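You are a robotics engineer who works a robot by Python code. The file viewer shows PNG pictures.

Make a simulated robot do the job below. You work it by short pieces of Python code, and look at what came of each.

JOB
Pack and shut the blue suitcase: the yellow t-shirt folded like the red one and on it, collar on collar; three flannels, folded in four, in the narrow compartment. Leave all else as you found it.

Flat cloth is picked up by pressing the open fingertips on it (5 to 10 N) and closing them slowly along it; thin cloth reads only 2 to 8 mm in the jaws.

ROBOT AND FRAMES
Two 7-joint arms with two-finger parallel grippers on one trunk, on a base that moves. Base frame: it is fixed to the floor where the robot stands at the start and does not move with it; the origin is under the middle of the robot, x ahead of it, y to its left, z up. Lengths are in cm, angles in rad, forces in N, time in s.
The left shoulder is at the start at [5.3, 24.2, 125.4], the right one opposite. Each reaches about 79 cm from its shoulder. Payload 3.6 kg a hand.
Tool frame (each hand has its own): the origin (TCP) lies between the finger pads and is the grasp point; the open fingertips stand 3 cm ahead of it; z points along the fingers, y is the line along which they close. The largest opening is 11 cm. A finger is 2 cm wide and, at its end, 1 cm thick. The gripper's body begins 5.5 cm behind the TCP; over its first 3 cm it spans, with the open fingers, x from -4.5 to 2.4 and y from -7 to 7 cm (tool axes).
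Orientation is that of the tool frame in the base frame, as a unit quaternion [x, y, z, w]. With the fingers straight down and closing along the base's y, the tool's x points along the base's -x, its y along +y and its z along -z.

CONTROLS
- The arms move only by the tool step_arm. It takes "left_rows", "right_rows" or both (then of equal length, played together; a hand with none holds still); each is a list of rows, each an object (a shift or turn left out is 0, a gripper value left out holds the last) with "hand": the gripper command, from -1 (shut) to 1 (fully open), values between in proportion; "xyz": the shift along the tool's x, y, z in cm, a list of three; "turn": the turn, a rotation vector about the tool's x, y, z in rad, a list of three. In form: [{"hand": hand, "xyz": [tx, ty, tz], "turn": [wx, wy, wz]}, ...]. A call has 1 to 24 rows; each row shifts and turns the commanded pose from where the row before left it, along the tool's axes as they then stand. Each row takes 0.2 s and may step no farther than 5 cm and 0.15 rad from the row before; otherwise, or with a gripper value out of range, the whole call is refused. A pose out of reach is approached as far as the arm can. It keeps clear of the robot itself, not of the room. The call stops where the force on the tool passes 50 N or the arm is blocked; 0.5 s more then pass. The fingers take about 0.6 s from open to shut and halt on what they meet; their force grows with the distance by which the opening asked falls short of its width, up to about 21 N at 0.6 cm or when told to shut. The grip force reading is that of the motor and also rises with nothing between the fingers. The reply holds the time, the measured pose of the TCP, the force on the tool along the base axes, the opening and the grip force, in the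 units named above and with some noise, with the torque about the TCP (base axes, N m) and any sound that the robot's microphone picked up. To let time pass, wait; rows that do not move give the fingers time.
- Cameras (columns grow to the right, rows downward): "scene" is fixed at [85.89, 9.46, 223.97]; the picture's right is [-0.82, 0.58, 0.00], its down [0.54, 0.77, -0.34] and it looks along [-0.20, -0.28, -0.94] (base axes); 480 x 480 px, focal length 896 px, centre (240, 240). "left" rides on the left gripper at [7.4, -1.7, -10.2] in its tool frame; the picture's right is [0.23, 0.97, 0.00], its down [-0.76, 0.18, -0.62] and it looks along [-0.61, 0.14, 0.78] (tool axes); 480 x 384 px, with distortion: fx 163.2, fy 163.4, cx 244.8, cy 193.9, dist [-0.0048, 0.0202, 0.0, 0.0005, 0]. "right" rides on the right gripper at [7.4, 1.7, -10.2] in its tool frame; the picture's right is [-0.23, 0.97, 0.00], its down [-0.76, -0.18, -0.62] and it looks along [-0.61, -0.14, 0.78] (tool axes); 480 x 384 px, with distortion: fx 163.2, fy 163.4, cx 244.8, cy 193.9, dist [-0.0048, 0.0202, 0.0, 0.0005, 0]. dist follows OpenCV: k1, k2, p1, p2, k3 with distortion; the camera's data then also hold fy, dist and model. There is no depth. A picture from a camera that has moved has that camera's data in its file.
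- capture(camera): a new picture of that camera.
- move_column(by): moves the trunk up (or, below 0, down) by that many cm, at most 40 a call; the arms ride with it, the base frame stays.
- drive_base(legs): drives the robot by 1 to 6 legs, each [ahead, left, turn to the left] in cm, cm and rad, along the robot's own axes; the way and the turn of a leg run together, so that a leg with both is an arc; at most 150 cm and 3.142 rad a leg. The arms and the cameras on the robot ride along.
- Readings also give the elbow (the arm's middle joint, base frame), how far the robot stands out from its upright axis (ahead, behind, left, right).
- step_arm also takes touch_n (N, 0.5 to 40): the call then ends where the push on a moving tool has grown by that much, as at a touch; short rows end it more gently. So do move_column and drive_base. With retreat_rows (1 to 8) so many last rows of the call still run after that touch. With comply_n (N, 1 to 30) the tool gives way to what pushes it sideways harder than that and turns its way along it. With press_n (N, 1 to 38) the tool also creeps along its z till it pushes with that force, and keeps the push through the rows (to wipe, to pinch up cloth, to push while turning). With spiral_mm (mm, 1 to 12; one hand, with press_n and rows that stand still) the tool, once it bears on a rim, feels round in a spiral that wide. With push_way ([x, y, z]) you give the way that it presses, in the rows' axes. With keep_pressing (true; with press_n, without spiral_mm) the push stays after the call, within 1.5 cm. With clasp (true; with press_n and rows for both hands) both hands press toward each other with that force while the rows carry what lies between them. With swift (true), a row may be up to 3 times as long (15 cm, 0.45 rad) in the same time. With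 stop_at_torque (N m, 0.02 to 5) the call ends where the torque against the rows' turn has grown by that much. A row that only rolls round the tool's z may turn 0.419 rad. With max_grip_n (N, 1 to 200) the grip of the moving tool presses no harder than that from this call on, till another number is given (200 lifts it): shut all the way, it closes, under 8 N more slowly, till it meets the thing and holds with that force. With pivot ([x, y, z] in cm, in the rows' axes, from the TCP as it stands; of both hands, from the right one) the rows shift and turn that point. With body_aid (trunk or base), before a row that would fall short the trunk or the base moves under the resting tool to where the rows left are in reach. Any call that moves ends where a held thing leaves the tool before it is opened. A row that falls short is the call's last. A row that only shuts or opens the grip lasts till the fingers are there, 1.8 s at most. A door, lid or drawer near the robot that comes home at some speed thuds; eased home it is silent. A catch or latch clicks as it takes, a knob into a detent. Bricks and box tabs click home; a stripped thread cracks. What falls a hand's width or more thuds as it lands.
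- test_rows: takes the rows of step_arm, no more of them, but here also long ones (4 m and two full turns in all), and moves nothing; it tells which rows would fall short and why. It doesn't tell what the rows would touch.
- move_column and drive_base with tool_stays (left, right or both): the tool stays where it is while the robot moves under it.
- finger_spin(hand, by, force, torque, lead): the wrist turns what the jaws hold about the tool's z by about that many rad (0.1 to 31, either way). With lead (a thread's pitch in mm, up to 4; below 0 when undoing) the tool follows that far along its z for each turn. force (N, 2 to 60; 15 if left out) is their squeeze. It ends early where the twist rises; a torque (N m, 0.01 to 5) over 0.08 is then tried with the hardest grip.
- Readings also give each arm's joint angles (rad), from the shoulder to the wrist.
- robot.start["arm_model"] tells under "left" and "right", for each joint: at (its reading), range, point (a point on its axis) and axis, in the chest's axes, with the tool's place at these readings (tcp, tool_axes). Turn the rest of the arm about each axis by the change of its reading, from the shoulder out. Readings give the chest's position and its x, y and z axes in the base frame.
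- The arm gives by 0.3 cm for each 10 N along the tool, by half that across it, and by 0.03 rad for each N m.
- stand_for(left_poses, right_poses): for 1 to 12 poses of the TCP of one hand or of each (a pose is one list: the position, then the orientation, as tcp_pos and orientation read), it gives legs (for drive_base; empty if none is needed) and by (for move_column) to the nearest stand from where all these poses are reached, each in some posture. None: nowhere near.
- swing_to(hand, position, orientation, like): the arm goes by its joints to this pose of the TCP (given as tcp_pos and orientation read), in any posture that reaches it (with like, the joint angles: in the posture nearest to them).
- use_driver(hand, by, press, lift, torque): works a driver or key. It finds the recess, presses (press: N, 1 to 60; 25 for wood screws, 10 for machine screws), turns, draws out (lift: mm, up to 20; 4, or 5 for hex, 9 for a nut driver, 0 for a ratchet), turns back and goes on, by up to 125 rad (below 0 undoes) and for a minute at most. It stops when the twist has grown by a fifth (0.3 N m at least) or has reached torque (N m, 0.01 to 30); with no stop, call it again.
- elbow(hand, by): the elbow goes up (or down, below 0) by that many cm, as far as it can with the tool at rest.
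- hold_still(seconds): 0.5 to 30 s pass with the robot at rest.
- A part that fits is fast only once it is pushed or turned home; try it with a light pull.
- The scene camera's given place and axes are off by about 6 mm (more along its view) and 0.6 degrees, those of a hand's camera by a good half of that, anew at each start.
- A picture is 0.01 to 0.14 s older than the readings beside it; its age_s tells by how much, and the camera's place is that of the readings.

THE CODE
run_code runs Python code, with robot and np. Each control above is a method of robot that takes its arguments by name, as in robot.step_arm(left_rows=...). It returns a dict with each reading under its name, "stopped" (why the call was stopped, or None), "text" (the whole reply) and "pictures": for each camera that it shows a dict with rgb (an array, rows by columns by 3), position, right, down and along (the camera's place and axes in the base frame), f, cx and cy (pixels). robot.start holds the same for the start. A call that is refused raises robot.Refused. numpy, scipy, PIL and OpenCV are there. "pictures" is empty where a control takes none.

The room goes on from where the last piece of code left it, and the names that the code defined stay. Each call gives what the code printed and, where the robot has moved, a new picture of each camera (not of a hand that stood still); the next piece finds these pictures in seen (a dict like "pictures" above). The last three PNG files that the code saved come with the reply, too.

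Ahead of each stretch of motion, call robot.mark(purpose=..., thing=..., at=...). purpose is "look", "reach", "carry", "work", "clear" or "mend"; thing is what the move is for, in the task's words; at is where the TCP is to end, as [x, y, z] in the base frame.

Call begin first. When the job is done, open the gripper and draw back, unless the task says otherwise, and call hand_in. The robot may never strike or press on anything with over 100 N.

Request:
begin()

```text
The code runs in /workdir/runs/start0.
time: 0.0
left_tcp_pos: [39.11, 12.24, 117.69]
left_orientation: [0.0, 1.0, 0.0, -0.001]
left_wrist_force: [0.0, 0.0, 0.0]
left_wrist_torque: [0.0, 0.0, 0.0]
left_gripper_width: 10.99
left_grasp_force: 0.2
left_joint angles: [2.032, 0.62, -1.621, 1.993, 2.548, -1.95, 2.007]
left_elbow: [30.71, 39.89, 134.99]
right_tcp_pos: [37.89, -28.87, 124.11]
right_orientation: [0.002, 1.0, 0.0, 0.002]
right_wrist_force: [0.0, 0.0, 0.0]
right_wrist_torque: [0.0, 0.0, 0.0]
right_gripper_width: 10.99
right_grasp_force: 0.0
right_joint angles: [2.21, 1.073, -1.625, 2.004, 2.854, -2.33, 1.847]
right_elbow: [20.29, -50.19, 134.29]
trunk travel left (down, up): [-36.9, 39.4]
robot x, y, heading: [-0.08, 0.02, 0.0]
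stands out: [45.0, 28.0, 46.0, 57.0]
chest position: [3.4, -0.02, 125.54]
chest axes: [[0.9956, 0.0, -0.0934], [0.0, 1.0, 0.0001], [0.0934, -0.0001, 0.9956]]
at 0 s; pictures: scene, right, left
```

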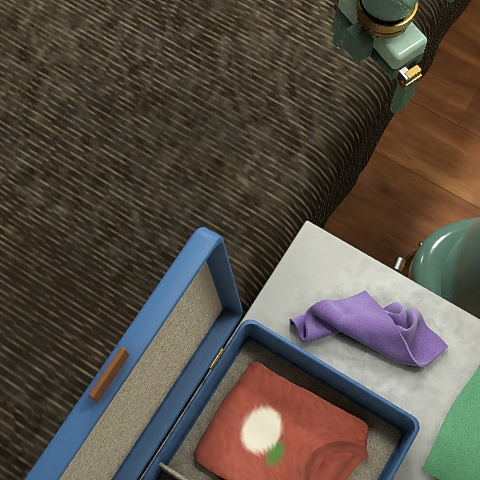

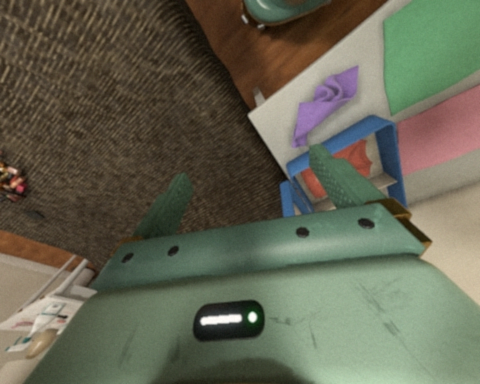

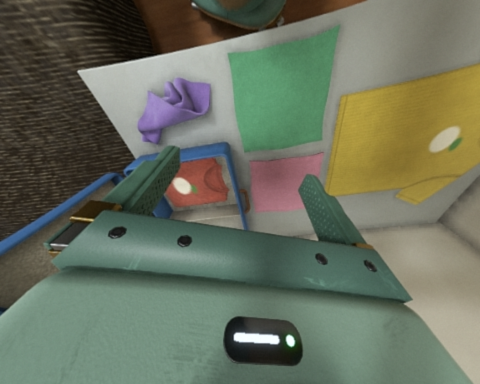

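```python
import numpy as np, cv2
from PIL import Image
S=robot.start
print(S.keys())
for k,p in S['pictures'].items():
    print(k,{a:(b if a!='rgb' else b.shape) for a,b in p.items()})
print(S['arm_model'])
def save(p,name,s=2.5):
    im=p['rgb'] if isinstance(p,dict) else p
    Image.fromarray(cv2.resize(im,None,fx=s,fy=s,interpolation=cv2.INTER_CUBIC)).save(name)
for k,p in S['pictures'].items(): save(p,k+'.png')
```

```text
dict_keys(['stopped', 'text', 'time', 'left_tcp_pos', 'left_orientation', 'left_wrist_force', 'left_wrist_torque', 'left_gripper_width', 'left_grasp_force', 'left_joint angles', 'left_elbow', 'right_tcp_pos', 'right_orientation', 'right_wrist_force', 'right_wrist_torque', 'right_gripper_width', 'right_grasp_force', 'right_joint angles', 'right_elbow', 'trunk travel left (down, up)', 'robot x, y, heading', 'stands out', 'chest position', 'chest axes', 'pictures', 'arm_model'])
scene {'position': array([ 85.89,   9.46, 223.97]), 'right': array([-0.8169,  0.5768,  0.    ]), 'down': array([ 0.542 ,  0.7675, -0.3422]), 'along': array([-0.1974, -0.2795, -0.9396]), 'f': 895.7, 'cx': 240.0, 'cy': 240.0, 'age_s': 0.022, 'rgb': (480, 480, 3)}
right {'position': array([ 30.43, -27.02, 134.19]), 'right': array([ 2.304e-01,  9.731e-01, -7.000e-04]), 'down': array([ 0.7601, -0.1796,  0.6245]), 'along': array([ 0.6076, -0.1444, -0.781 ]), 'f': 163.2, 'cx': 244.8, 'cy': 193.9, 'fy': 163.4, 'dist': array([-0.0048,  0.0202,  0.    ,  0.0005,  0.    ]), 'model': 'radial', 'age_s': 0.044, 'rgb': (384, 480, 3)}
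left {'position': array([ 31.75,  10.47, 127.78]), 'right': array([-2.279e-01,  9.737e-01,  3.000e-04]), 'down': array([0.7636, 0.1785, 0.6205]), 'along': array([ 0.6041,  0.1416, -0.7842]), 'f': 163.2, 'cx': 244.8, 'cy': 193.9, 'fy': 163.4, 'dist': array([-0.0048,  0.0202,  0.    ,  0.0005,  0.    ]), 'model': 'radial', 'age_s': 0.02, 'rgb': (384, 480, 3)}
{'left': {'at': [2.03191, 0.61889, -1.62124, 1.99264, 2.54783, -1.95006, 2.0073], 'range': [[-1.15192, 2.96706], [-0.40143, 2.56563], [-2.56563, 2.56563], [0.03491, 2.51327], [-2.86234, 2.86234], [-2.86234, 2.86234], [-3.00197, 3.00197]], 'point': [[1.94, 17.38, 0.02], [1.94, 24.18, 0.02], [8.77, 29.61, 3.42], [26.27, 39.91, 11.96], [30.66, 31.45, 13.6], [34.48, 12.27, 14.49], [34.99, 12.27, 9.02]], 'axis': [[0.0, -1.0, 0.0001], [-0.4453, 0.0001, 0.8954], [-0.7293, -0.5801, -0.3627], [0.4186, 0.041, -0.9073], [-0.1952, 0.9797, -0.0457], [-0.8277, 0.3655, 0.4258], [-0.092, 0.0002, 0.9958]], 'slides': [False, False, False, False, False, False, False], 'tcp': [36.23, 12.26, -4.43], 'tool_axes': [[-0.9958, -0.0009, -0.092], [-0.0008, 1.0, -0.0002], [0.092, -0.0002, -0.9958]]}, 'right': {'at': [2.20906, 1.07285, -1.62438, 2.00416, 2.85292, -2.33019, 1.84638], 'range': [[-1.15192, 2.96706], [-0.40143, 2.56563], [-2.56563, 2.56563], [0.03491, 2.51327], [-2.86234, 2.86234], [-2.86234, 2.86234], [-3.00197, 3.00197]], 'point': [[1.94, -17.36, 0.02], [1.94, -24.16, 0.02], [5.53, -32.38, 2.69], [16.05, -50.18, 10.31], [22.64, -44.53, 14.57], [32.57, -28.83, 20.76], [33.11, -28.84, 15.28]], 'axis': [[0.0, -1.0, 0.0001], [0.5962, -0.0001, -0.8028], [0.3834, -0.8786, 0.2848], [-0.5576, 0.0256, 0.8297], [0.5072, 0.8017, 0.3161], [0.8785, 0.2325, -0.4173], [0.0968, -0.0006, -0.9953]], 'slides': [False, False, False, False, False, False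, False], 'tcp': [34.41, -28.84, 1.84], 'tool_axes': [[-0.9953, 0.0034, -0.0968], [0.0034, 1.0, -0.0003], [0.0968, -0.0006, -0.9953]]}}
at 0 s; pictures: scene.png, right.png, left.png
```

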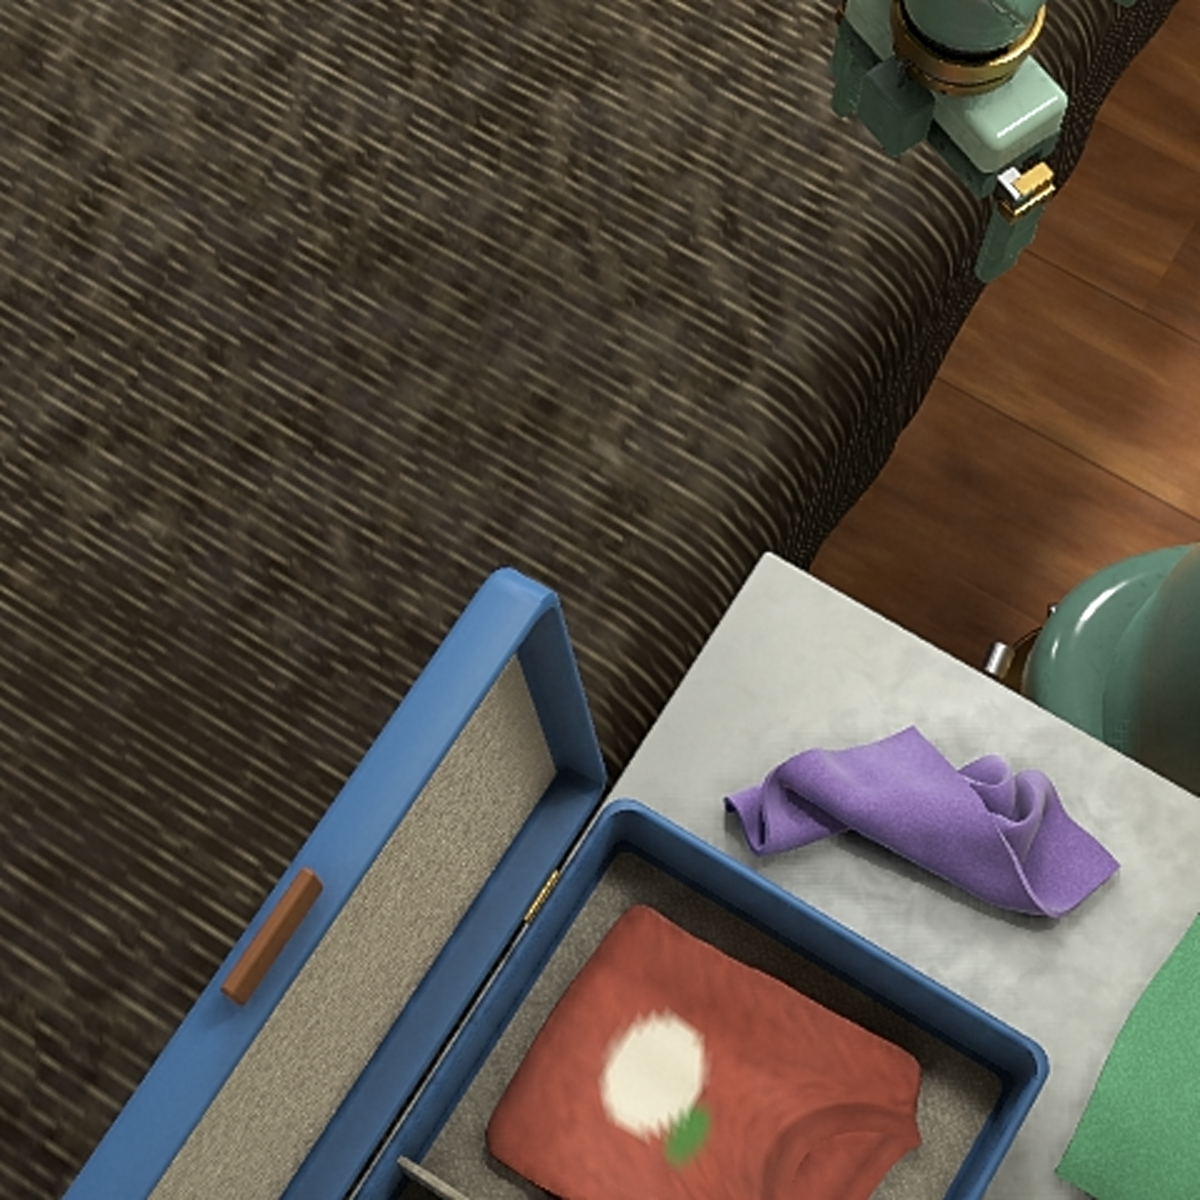

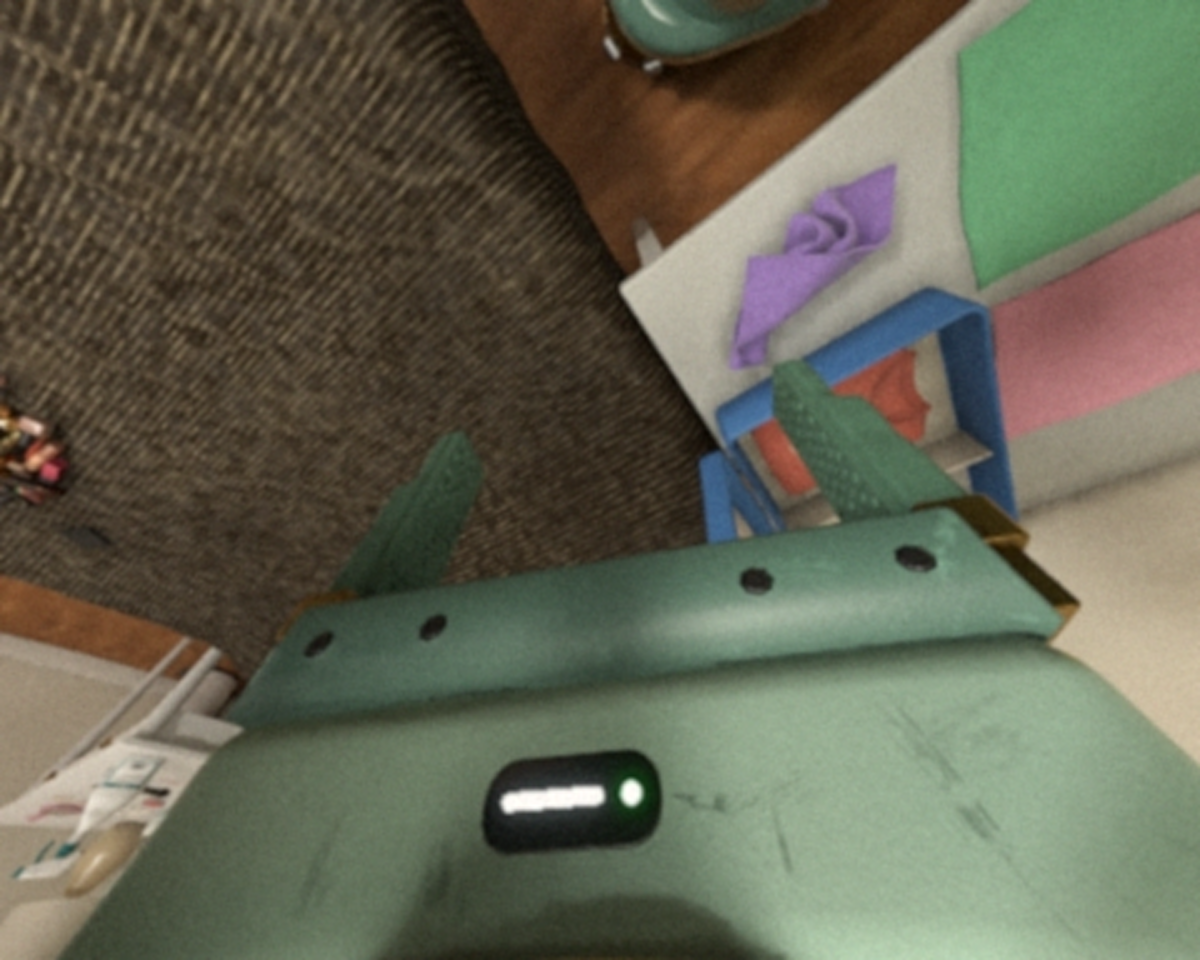

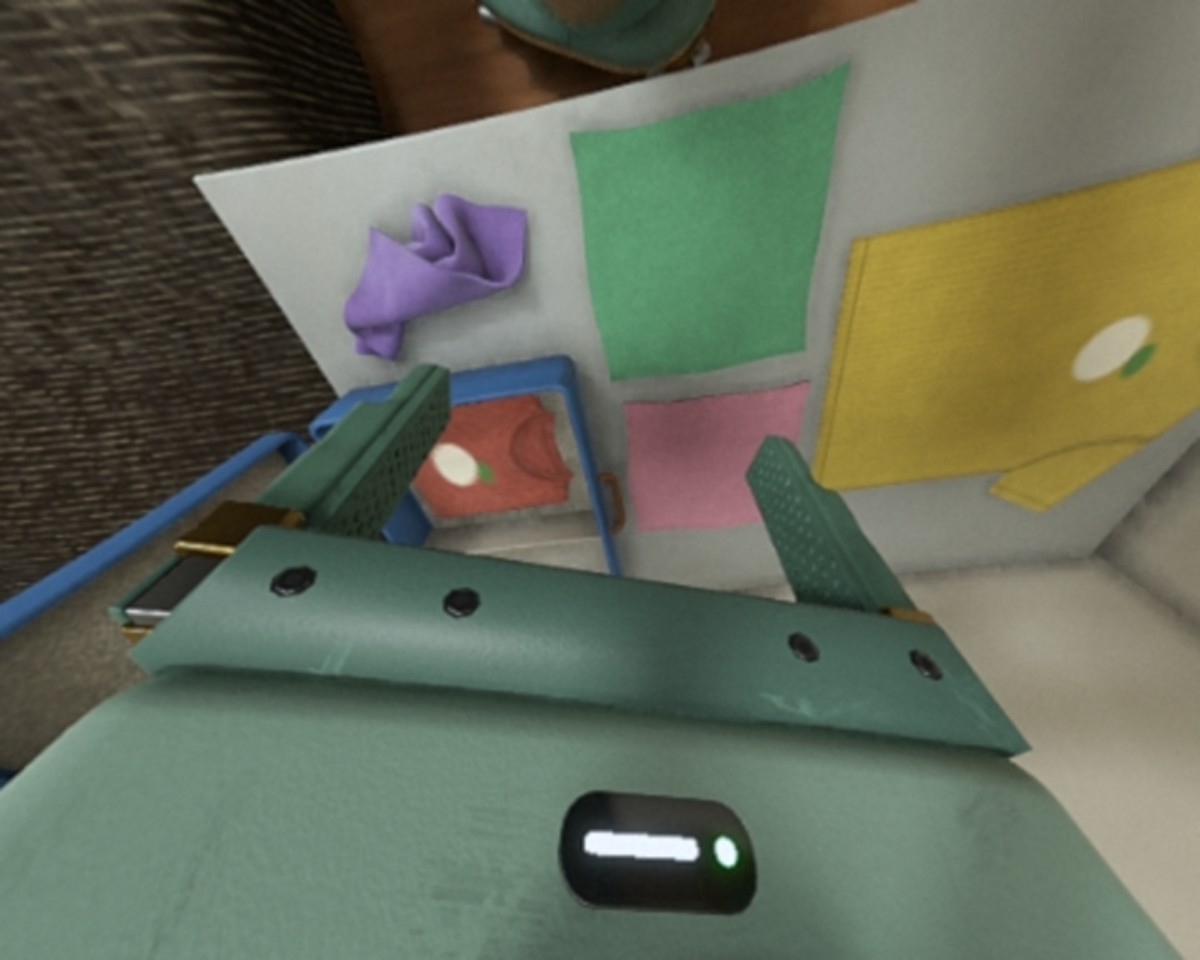

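```python
from scipy.spatial.transform import Rotation as Rot
def ray(p,u,v):
    x=(u-p['cx'])/p['f']; y=(v-p['cy'])/p.get('fy',p['f'])
    if 'dist' in p:
        K=np.array([[p['f'],0,p['cx']],[0,p['fy'],p['cy']],[0,0,1]])
        x,y=cv2.undistortPointsIter(np.array([[[u,v]]],float),K,np.array(p['dist']),None,None,(3,100,1e-9))[0,0] if hasattr(cv2,'undistortPointsIter') else cv2.undistortPoints(np.array([[[u,v]]],float),K,np.array(p['dist']))[0,0]
    d=x*np.array(p['right'])+y*np.array(p['down'])+np.array(p['along'])
    return np.array(p['position'],float),d/np.linalg.norm(d)
def onz(p,u,v,z):
    o,d=ray(p,u,v); return o+d*(z-o[2])/d[2]
def tri(obs):
    A=np.zeros((3,3));b=np.zeros(3);R=[]
    for p,u,v in obs:
        o,d=ray(p,u,v);M=np.eye(3)-np.outer(d,d);A+=M;b+=M@o;R.append((o,M))
    X=np.linalg.solve(A,b)
    return X.round(2),[round(float(np.linalg.norm(M@(X-o))),2) for o,M in R]
def proj(p,X):
    X=np.asarray(X,float)-np.array(p['position'])
    z=X@np.array(p['along']);x=X@np.array(p['right'])/z;y=X@np.array(p['down'])/z
    if 'dist' in p:
        k1,k2,p1,p2,k3=p['dist'];r2=x*x+y*y;g=1+k1*r2+k2*r2**2+k3*r2**3
        x,y=x*g+2*p1*x*y+p2*(r2+2*x*x),y*g+p1*(r2+2*y*y)+2*p2*x*y
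    u=p['f']*x+p['cx'];v=p.get('fy',p['f'])*y+p['cy']
    return np.where(z>0.1,u,-1e3),np.where(z>0.1,v,-1e3)
def ortho(p,z,xr,yr,s=10,name=None,grid=5):
    # up = +x, left = +y
    xs=np.arange(xr[1],xr[0],-1/s);ys=np.arange(yr[1],yr[0],-1/s)
    Y,X=np.meshgrid(ys,xs)
    u,v=proj(p,np.stack([X,Y,np.full_like(X,z)],-1))
    im=cv2.remap(p['rgb'],np.clip(u,-1e3,2e3).astype(np.float32),np.clip(v,-1e3,2e3).astype(np.float32),cv2.INTER_CUBIC)
    if grid:
        ov=im.copy()
        for x in range(int(np.ceil(xr[0]/grid))*grid,int(xr[1])+1,grid):
            r=int(round((xr[1]-x)*s));cv2.line(ov,(0,r),(im.shape[1],r),(255,255,255),1)
        for y in range(int(np.ceil(yr[0]/grid))*grid,int(yr[1])+1,grid):
            c=int(round((yr[1]-y)*s));cv2.line(ov,(c,0),(c,im.shape[0]),(255,255,255),1)
        im=cv2.addWeighted(ov,0.3,im,0.7,0)
        for x in range(int(np.ceil(xr[0]/grid))*grid,int(xr[1])+1,grid):
            r=int(round((xr[1]-x)*s));cv2.putText(im,str(x),(2,r+4),0,0.45,(0,255,255),1)
        for y in range(int(np.ceil(yr[0]/grid))*grid,int(yr[1])+1,grid):
            c=int(round((yr[1]-y)*s));cv2.putText(im,str(y),(c-9,14),0,0.45,(0,255,255),1)
    if name: Image.fromarray(im).save(name)
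    return im
P0=S['pictures']
def q(u,v,s=2.5): return ((u+.5)/s-.5,(v+.5)/s-.5)
sc,L,R=P0['scene'],P0['left'],P0['right']
print('table corner',tri([(sc,*q(766,551)),(L,*q(195,178)),(R,*q(620,287))]))
print('purple c1',tri([(sc,*q(1120,866)),(L,*q(526,209)),(R,*q(894,165))]))
print('purple c2',tri([(sc,*q(914,726)),(L,*q(372,227)),(R,*q(749,257))]))
print('green far right',tri([(sc,*q(1057,1170)),(L,*q(612,380)),(R,*q(980,289))]))
print('green near right',tri([(L,*q(571,132)),(R,*q(959,54))]))
print('case rim near left',tri([(sc,*q(1040,1055)),(L,*q(568,362)),(R,*q(985,310))]))
print('logo',tri([(sc,*q(653,1074)),(L,*q(455,465))]))
print('leaf',tri([(sc,*q(687,1135)),(L,*q(485,473))]))
```

```text
table corner (array([ 43.3 , -29.75,  76.24]), [1.01, 0.46, 0.61])
purple c1 (array([37.87,  2.03, 77.79]), [0.75, 0.83, 0.49])
purple c2 (array([ 43.08, -13.38,  77.67]), [0.94, 0.72, 0.49])
green far right (array([53.67, 14.8 , 77.9 ]), [0.62, 0.74, 0.34])
green near right (array([31.12,  6.19, 77.33]), [0.46, 0.46])
case rim near left (array([51.33,  9.02, 85.85]), [1.2, 2.3, 1.79])
logo (array([71.35, -4.92, 78.32]), [0.58, 0.58])
leaf (array([71.79, -0.52, 78.4 ]), [0.6, 0.6])
at 0 s; pictures: none, as the robot has not moved
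```

```python
ortho(L,77,(10,125),(-45,115),8,'oL.png',10)
ortho(R,77,(10,125),(-45,115),8,'oR.png',10)
ortho(sc,77,(25,105),(-55,35),12,'oS.png',5)
```

```text
at 0 s; pictures: oL.png, oR.png, oS.png
```

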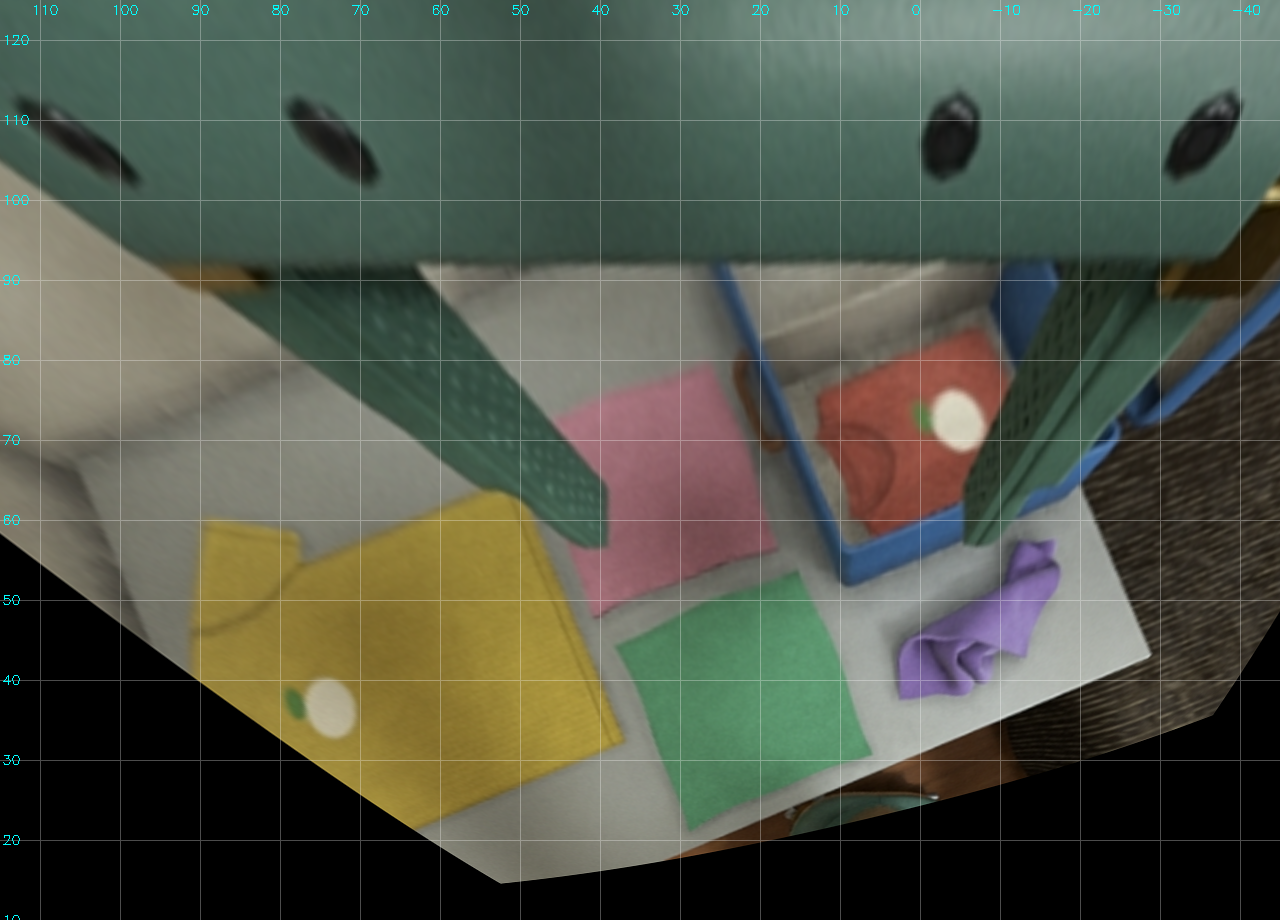

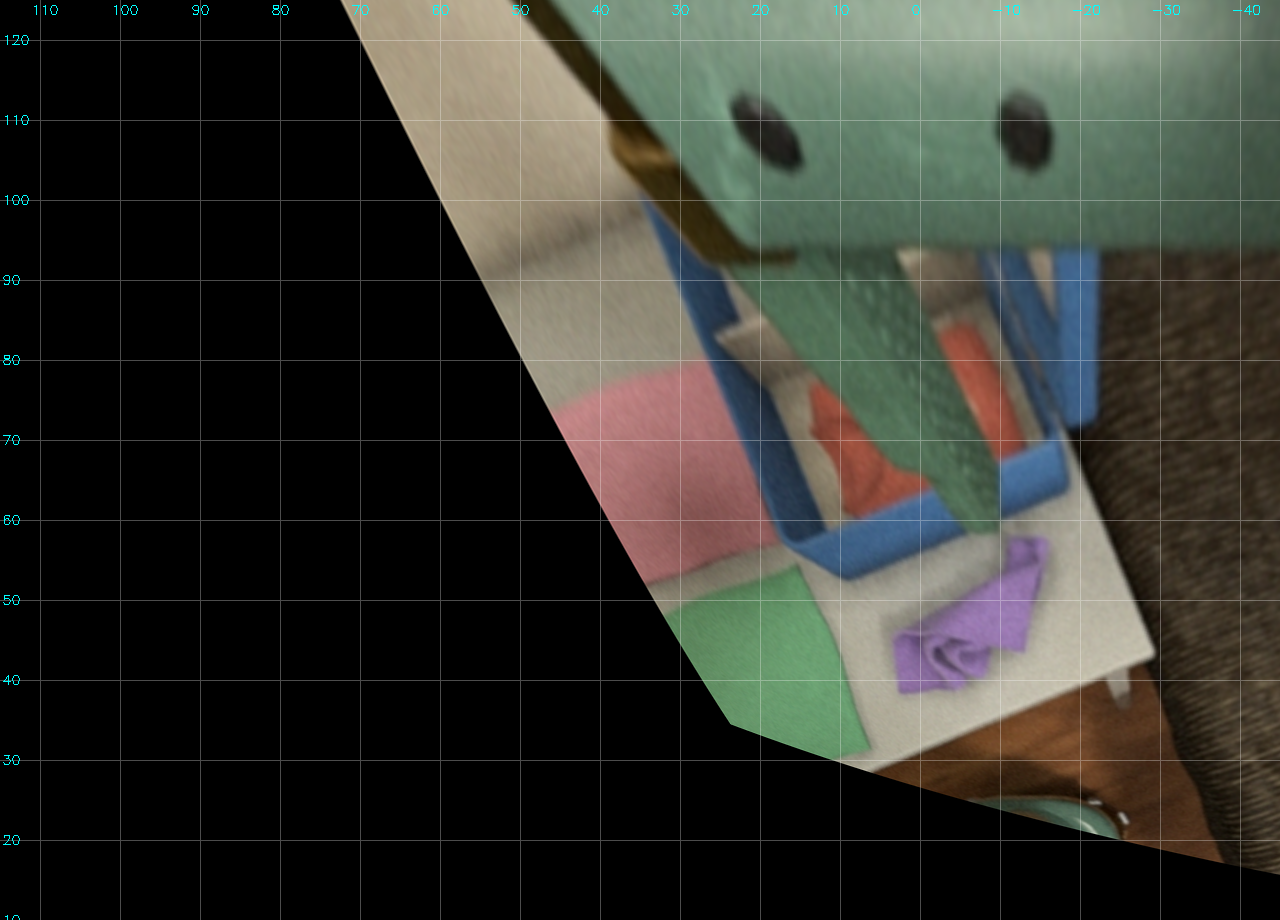

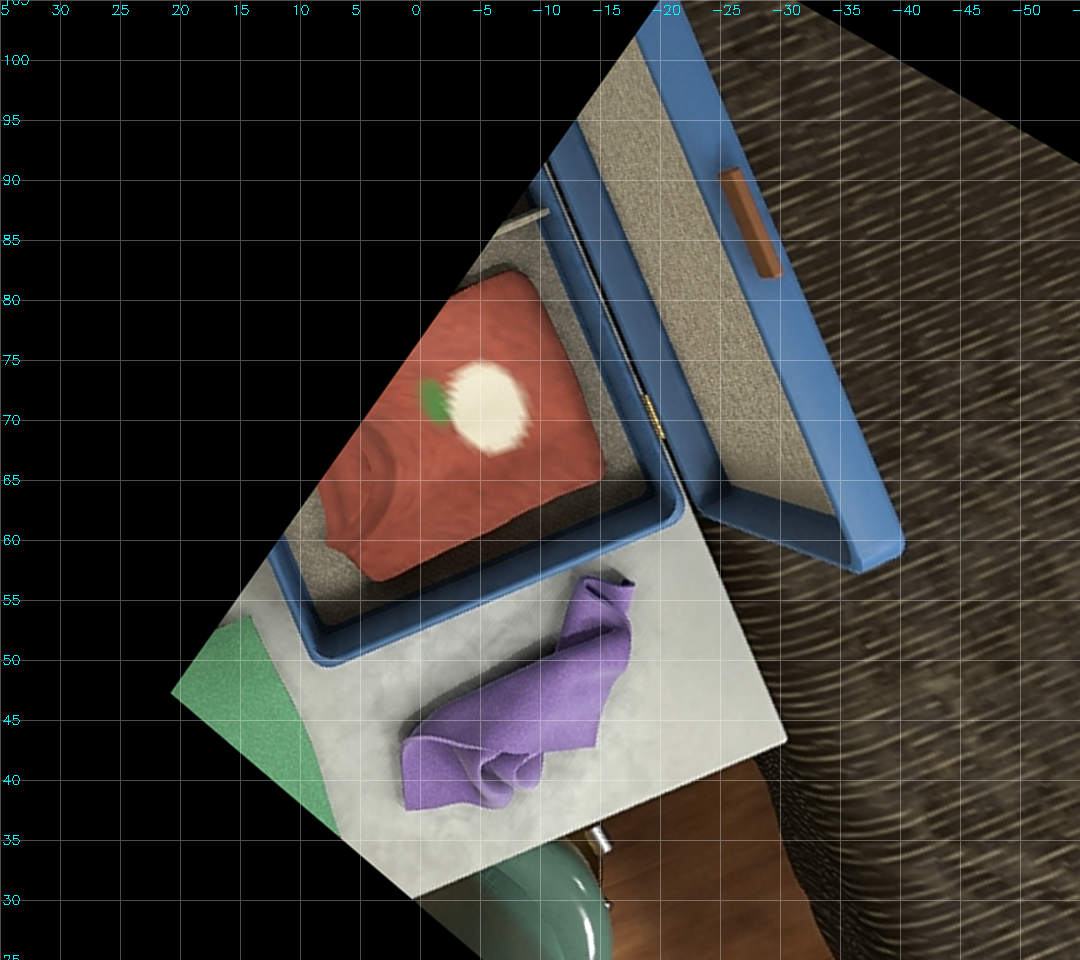

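```python
for p,pts in ((L,[(195,178),(917,2)]),(R,[(620,287),(975,2)]),(sc,[(766,551),(1199,796)])):
    A,B=[onz(p,*q(*x),77) for x in pts]; print(A.round(1),B.round(1),np.degrees(np.arctan2(A[0]-B[0],B[1]-A[1])))
TH=np.radians(22.8); O=np.array([43.2,-29.3,0])
RT=Rot.from_euler('z',TH); 
def W(t): return RT.apply(np.asarray(t,float))+O      # table -> base
def T(w): return RT.inv().apply(np.asarray(w,float)-O) # base -> table
def tp(p):
    r=dict(p); r['position']=T(p['position'])
    for k in('right','down','along'): r[k]=RT.inv().apply(p[k])
    return r
ortho(tp(L),77,(-20,85),(-15,150),8,'oL.png',10)
ortho(tp(sc),85,(-5,70),(-25,55),12,'oS.png',5)
print(T([0,0,0]),T(S['left_tcp_pos']),T(S['right_tcp_pos']))
print('lid tab',T(onz(sc,*q(270,935),112)))
print('hinge',T(onz(sc,*q(542,897),85)))
print([m for m in dir(robot) if not m.startswith('_')])
```

```text
[ 43.1 -28.6  77. ] [17.6 32.  77. ] 22.817062755983308
[ 43.2 -29.1  77. ] [28.7  6.5 77. ] 22.151215860315773
[ 43.4 -30.6  77. ] [30.   0.6 77. ] 23.11943527216118
[-28.47028147  43.75126368   0.        ] [ 12.32697717  39.87913407 117.69      ] [ -4.72846163   2.45410892 124.11      ]
lid tab [ 43.85294032  -7.05589568 112.        ]
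hinge [30.25378755 -0.22805894 85.        ]
['Refused', 'start']
at 0 s; pictures: oL.png, oS.png
```

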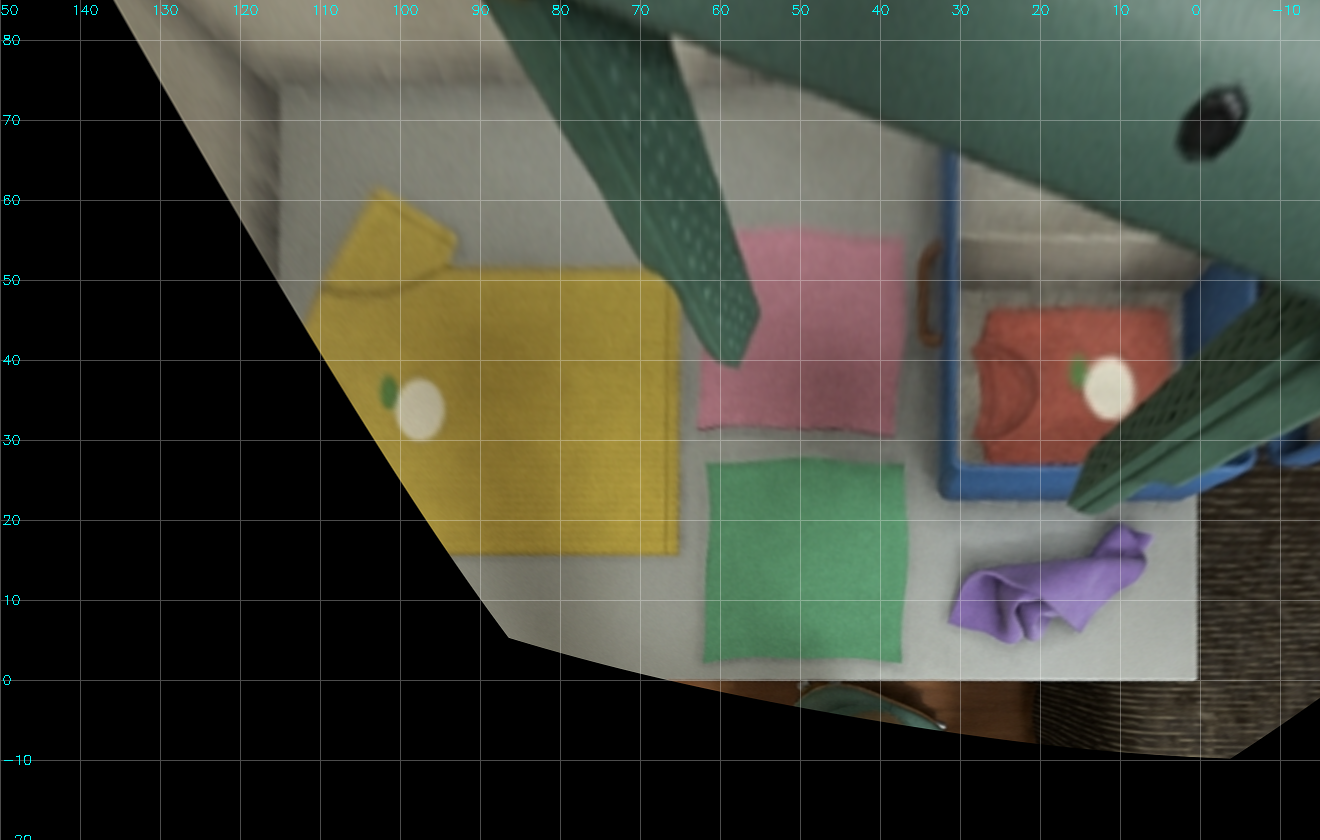

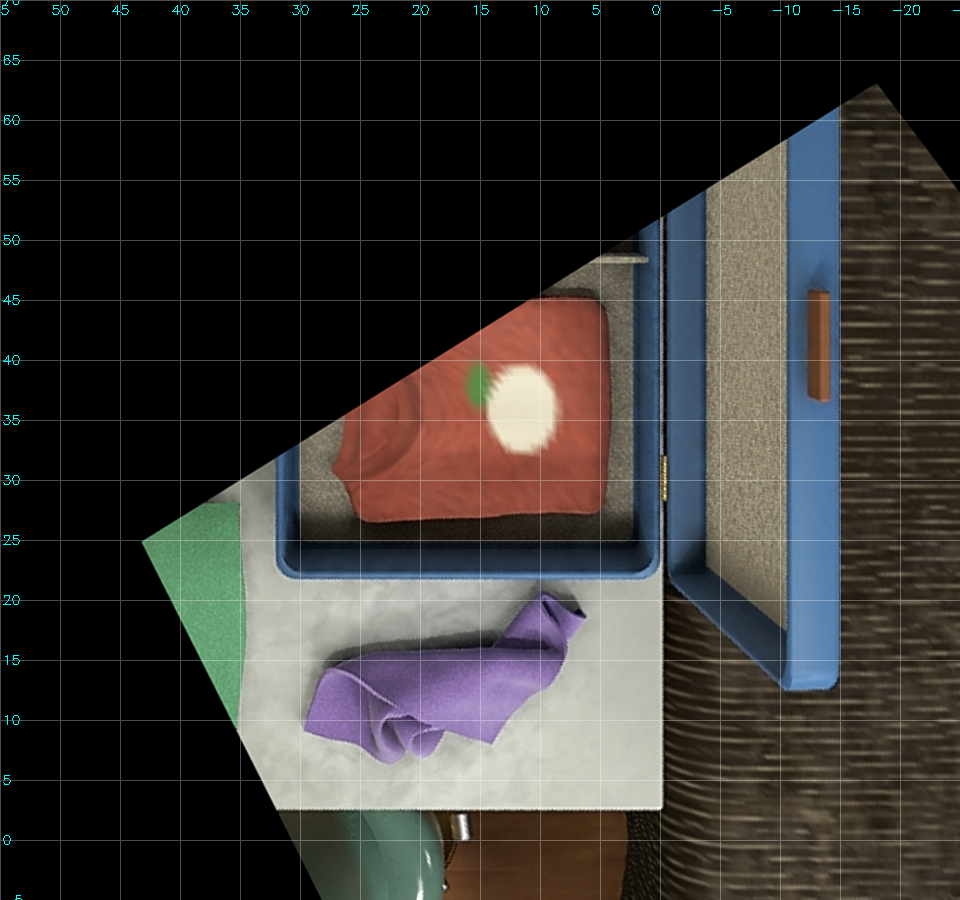

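```python
def ori(yaw,lean=(0,0)):
    """tool orientation in TABLE frame. yaw 0: camera toward -a, closing along b. lean=(da,db) deg: finger direction tipped toward +a / +b"""
    R0=Rot.from_euler('z',yaw,degrees=True)*Rot.from_quat([0,1,0,0])
    l=np.radians(np.array(lean,float))
    return Rot.from_rotvec([l[1],-l[0],0])*R0
def pose(t,Rt): return list(map(float,W(t)))+list(map(float,(RT*Rt).as_quat()))
print(ori(0,(20,0)).apply([0,0,1]),ori(0,(0,20)).apply([0,0,1]),ori(90).apply([1,0,0]))
def sf(l=None,r=None):
    kw={}
    if l: kw['left_poses']=l
    if r: kw['right_poses']=r
    o=robot.stand_for(**kw); print({k:v for k,v in o.items() if k!='pictures'} if isinstance(o,dict) else o)
sf([pose((43,107,80),ori(90)),pose((24,107,100),ori(90)),pose((24,107,80),ori(90))],[pose((43,68,80),ori(90)),pose((24,68,100),ori(90)),pose((24,68,80),ori(90))])
sf(None,[pose((57,15,82),ori(0))])
sf(None,[pose((57,15,82),ori(0,(25,0)))])
sf([pose((54,60,80),ori(0))],[pose((54,40,80),ori(0))])
```

```text
[ 0.34202014  0.         -0.93969262] [ 0.          0.34202014 -0.93969262] [-2.22044605e-16 -1.00000000e+00  0.00000000e+00]
{'stopped': None, 'text': 'legs: [[7.5, 37.5, 0.0], [0.0, 0.0, 0.524]]\nby: -10.0', 'legs': [[7.5, 37.5, 0.0], [0.0, 0.0, 0.524]], 'by': -10.0}
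{'stopped': None, 'text': 'legs: [[15.0, 7.5, 0.0], [0.0, 0.0, 1.047]]\nby: -10.0', 'legs': [[15.0, 7.5, 0.0], [0.0, 0.0, 1.047]], 'by': -10.0}
{'stopped': None, 'text': 'legs: [[22.5, 0.0, 0.0], [0.0, 0.0, 0.524]]\nby: -10.0', 'legs': [[22.5, 0.0, 0.0], [0.0, 0.0, 0.524]], 'by': -10.0}
{'stopped': None, 'text': 'legs: None\nby: None', 'legs': None, 'by': None}
at 0 s; pictures: scene
```

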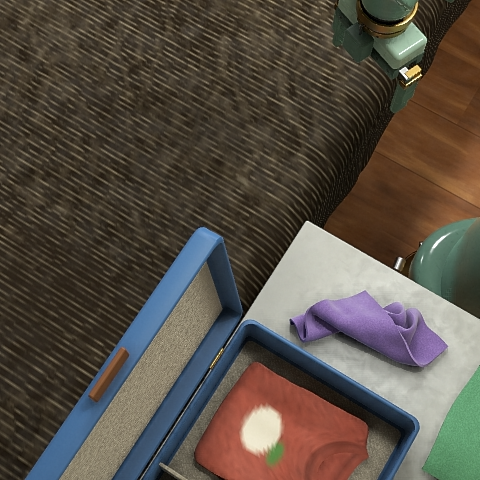

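```python
print('lamp',tri([(sc,*q(995,660)),(R,*q(653,66))]),tri([(sc,*q(1052,612)),(R,*q(612,45))]), tri([(sc,*q(995,660)),(L,*q(487,12))]))
for u,v in [(1140,720),(1150,650),(1175,600),(1199,570),(1100,720),(1105,660),(1130,610),(1030,680),(1060,600),(1130,555)]:
    o,d=ray(sc,*q(u,v)); t=-(o[:2]@d[:2])/(d[:2]@d[:2]); X=o+t*d; print((u,v),X.round(1),np.linalg.norm(X[:2]).round(1))
for z in (20,30,40):
    print(z,[onz(L,*q(u,v),z).round(1)[:2].tolist() for u,v in [(545,10),(575,27),(610,15),(630,0),(640,70),(560,52),(700,30)]])
def crop(p,box,name,s=6,gain=1.0):
    im=p['rgb'][box[1]:box[3],box[0]:box[2]]
    im=np.clip(im.astype(float)*gain,0,255).astype(np.uint8)
    Image.fromarray(cv2.resize(im,None,fx=s,fy=s,interpolation=cv2.INTER_CUBIC)).save(name)
crop(L,(170,0,310,50),'c1.png',8,1.6)
crop(L,(340,140,480,310),'c2.png',6,1.5)
crop(sc,(370,190,480,330),'c3.png',7,1.5)
```

```text
lamp (array([ 22.6 , -19.59,  43.45]), [1.42, 1.42]) (array([ 16.5 , -22.97,  39.44]), [1.56, 1.56]) (array([ 16.18, -20.51,  16.42]), [4.69, 4.69])
(1140, 720) [  3.6 -13.    8.1] 13.5
(1150, 650) [  5.  -15.9  25.4] 16.7
(1175, 600) [  5.4 -16.6  38.2] 17.5
(1199, 570) [  5.3 -16.4  45.9] 17.3
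(1100, 720) [  5.  -15.9   3. ] 16.7
(1105, 660) [  6.5 -18.5  18.8] 19.6
(1130, 610) [  6.9 -19.   32.4] 20.2
(1030, 680) [  9.7 -22.8   7.3] 24.8
(1060, 600) [ 10.5 -23.9  30.1] 26.1
(1130, 555) [  8.4 -21.2  44. ] 22.8
20 [[15.5, -5.4], [16.1, -0.0], [13.4, 5.7], [11.2, 8.7], [18.3, 12.5], [19.5, -2.2], [11.5, 21.5]]
30 [[17.1, -3.9], [17.6, 0.9], [15.1, 6.1], [13.1, 8.8], [19.5, 12.3], [20.7, -1.0], [13.4, 20.5]]
40 [[18.6, -2.4], [19.0, 1.9], [16.8, 6.6], [15.0, 9.0], [20.8, 12.1], [21.8, 0.1], [15.3, 19.5]]
at 0 s; pictures: c1.png, c2.png, c3.png
```

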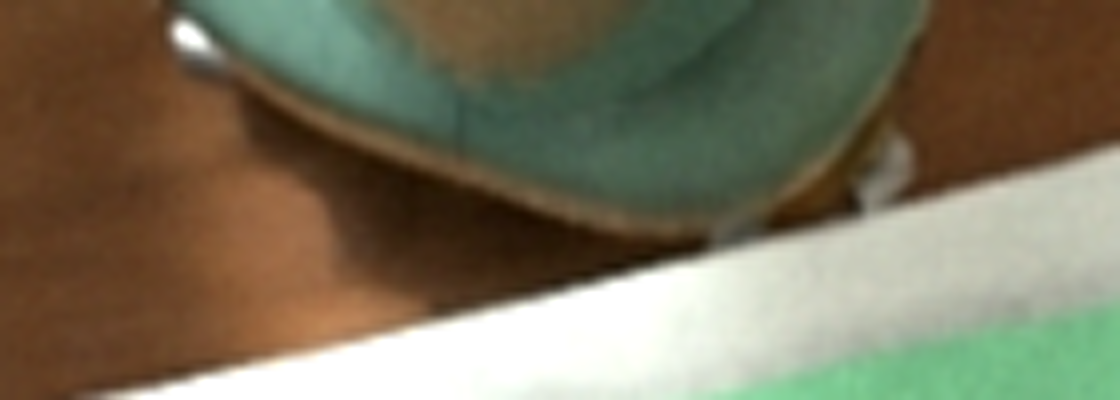

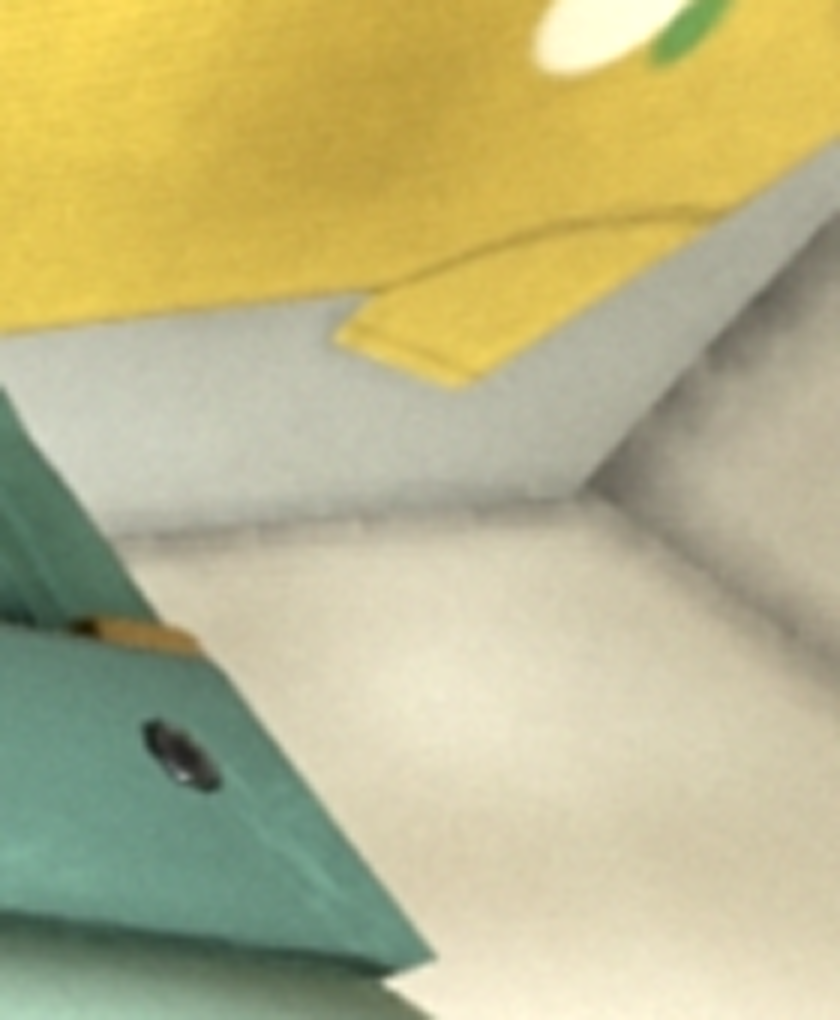

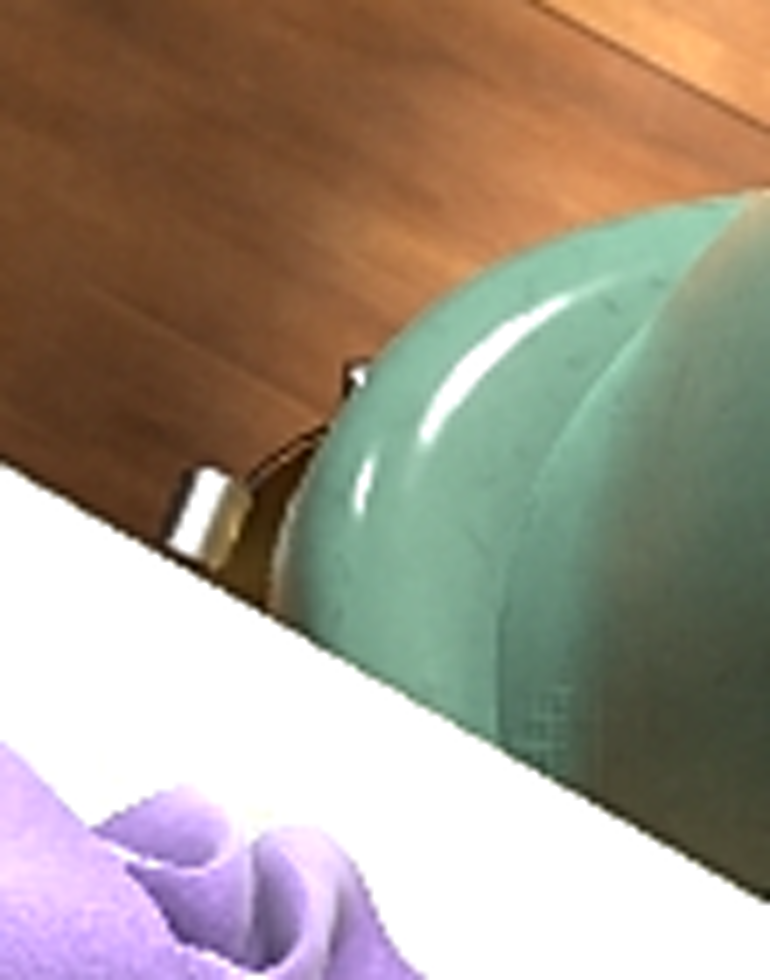

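```python
from scipy.spatial.transform import Slerp
ST=dict(S)
def upd(r):
    for k,v in r.items():
        if k not in('pictures',): ST[k]=v
    return r
def cur(h): return T(ST[h+'_tcp_pos']), RT.inv()*Rot.from_quat(ST[h+'_orientation'])
def G(w): return float(np.clip(w/5.5-1,-1,1))
def rows_from(p0,R0,poses):
    rows=[]
    for p,Rr,g in poses:
        row={'xyz':[float(x) for x in R0.inv().apply(np.array(p)-p0)],'turn':[float(x) for x in (R0.inv()*Rr).as_rotvec()]}
        if g is not None: row['hand']=float(g)
        rows.append(row);p0,R0=np.array(p,float),Rr
    return rows
def tst(h,p,Rr,n=4):
    p0,R0=cur(h);sl=Slerp([0,1],Rot.concatenate([R0,Rr]))
    poses=[(p0+(np.array(p)-p0)*t,sl(t),None) for t in np.linspace(0,1,n+1)[1:]]
    o=robot.test_rows(**{h+'_rows':rows_from(p0,R0,poses)}); print(h,p,o['text']); return o
o=tst('left',(20,55,112),ori(90)); print(o.keys())
for d in (55,60,65,70,75,80,90):
    tst('left',T([d,24,80]).round(1),RT.inv()*Rot.from_quat([0,1,0,0]),1)
```

```text
left (20, 55, 112) left hand would fall short: row 4 (row 4: joint 3, 7 at its end (1 is at the shoulder); short by 1.6 cm and 0.175 rad; another posture of the arm reaches the last pose; with body_aid the robot looks for a place from which the rows are in reach)
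dict_keys(['stopped', 'text', 'left hand would fall short', 'pictures'])
left [31.5 44.6 80. ] every row is in reach
left [36.1 42.6 80. ] left hand would fall short: row 1 (row 1: the arm is stretched; short by 0.4 cm and 0.0 rad; the last pose is in reach with the trunk moved by -10.0 cm; with body_aid the robot looks for a place from which the rows are in reach)
left [40.8 40.7 80. ] left hand would fall short: row 1 (row 1: the arm is stretched; short by 6.0 cm and 0.0 rad; the last pose is in reach with the trunk moved by -15.0 cm; with body_aid the robot looks for a place from which the rows are in reach)
left [45.4 38.7 80. ] left hand would fall short: row 1 (row 1: the arm is stretched; short by 11.5 cm and 0.0 rad; the last pose is in reach with the trunk moved by -25.0 cm; with body_aid the robot looks for a place from which the rows are in reach)
left [50.  36.8 80. ] left hand would fall short: row 1 (row 1: the arm is stretched; short by 16.7 cm and 0.0 rad; the last pose is in reach with the trunk moved by -25.0 cm; with body_aid the robot looks for a place from which the rows are in reach)
left [54.6 34.9 80. ] left hand would fall short: row 1 (row 1: the arm is stretched; short by 21.8 cm and 0.0 rad; no clear posture reaches the last pose from here; it does with the base 10.0 cm ahead and 0.0 to the left and the trunk moved by -30.0; with body_aid the robot looks for a place from which the rows are in reach)
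left [63.8 31.  80. ] left hand would fall short: row 1 (row 1: the arm is stretched; short by 31.8 cm and 0.0 rad; no clear posture reaches the last pose from here; it does with the base 20.0 cm ahead and 0.0 to the left and the trunk moved by -30.0; with body_aid the robot looks for a place from which the rows are in reach)
at 0 s; pictures: scene
```

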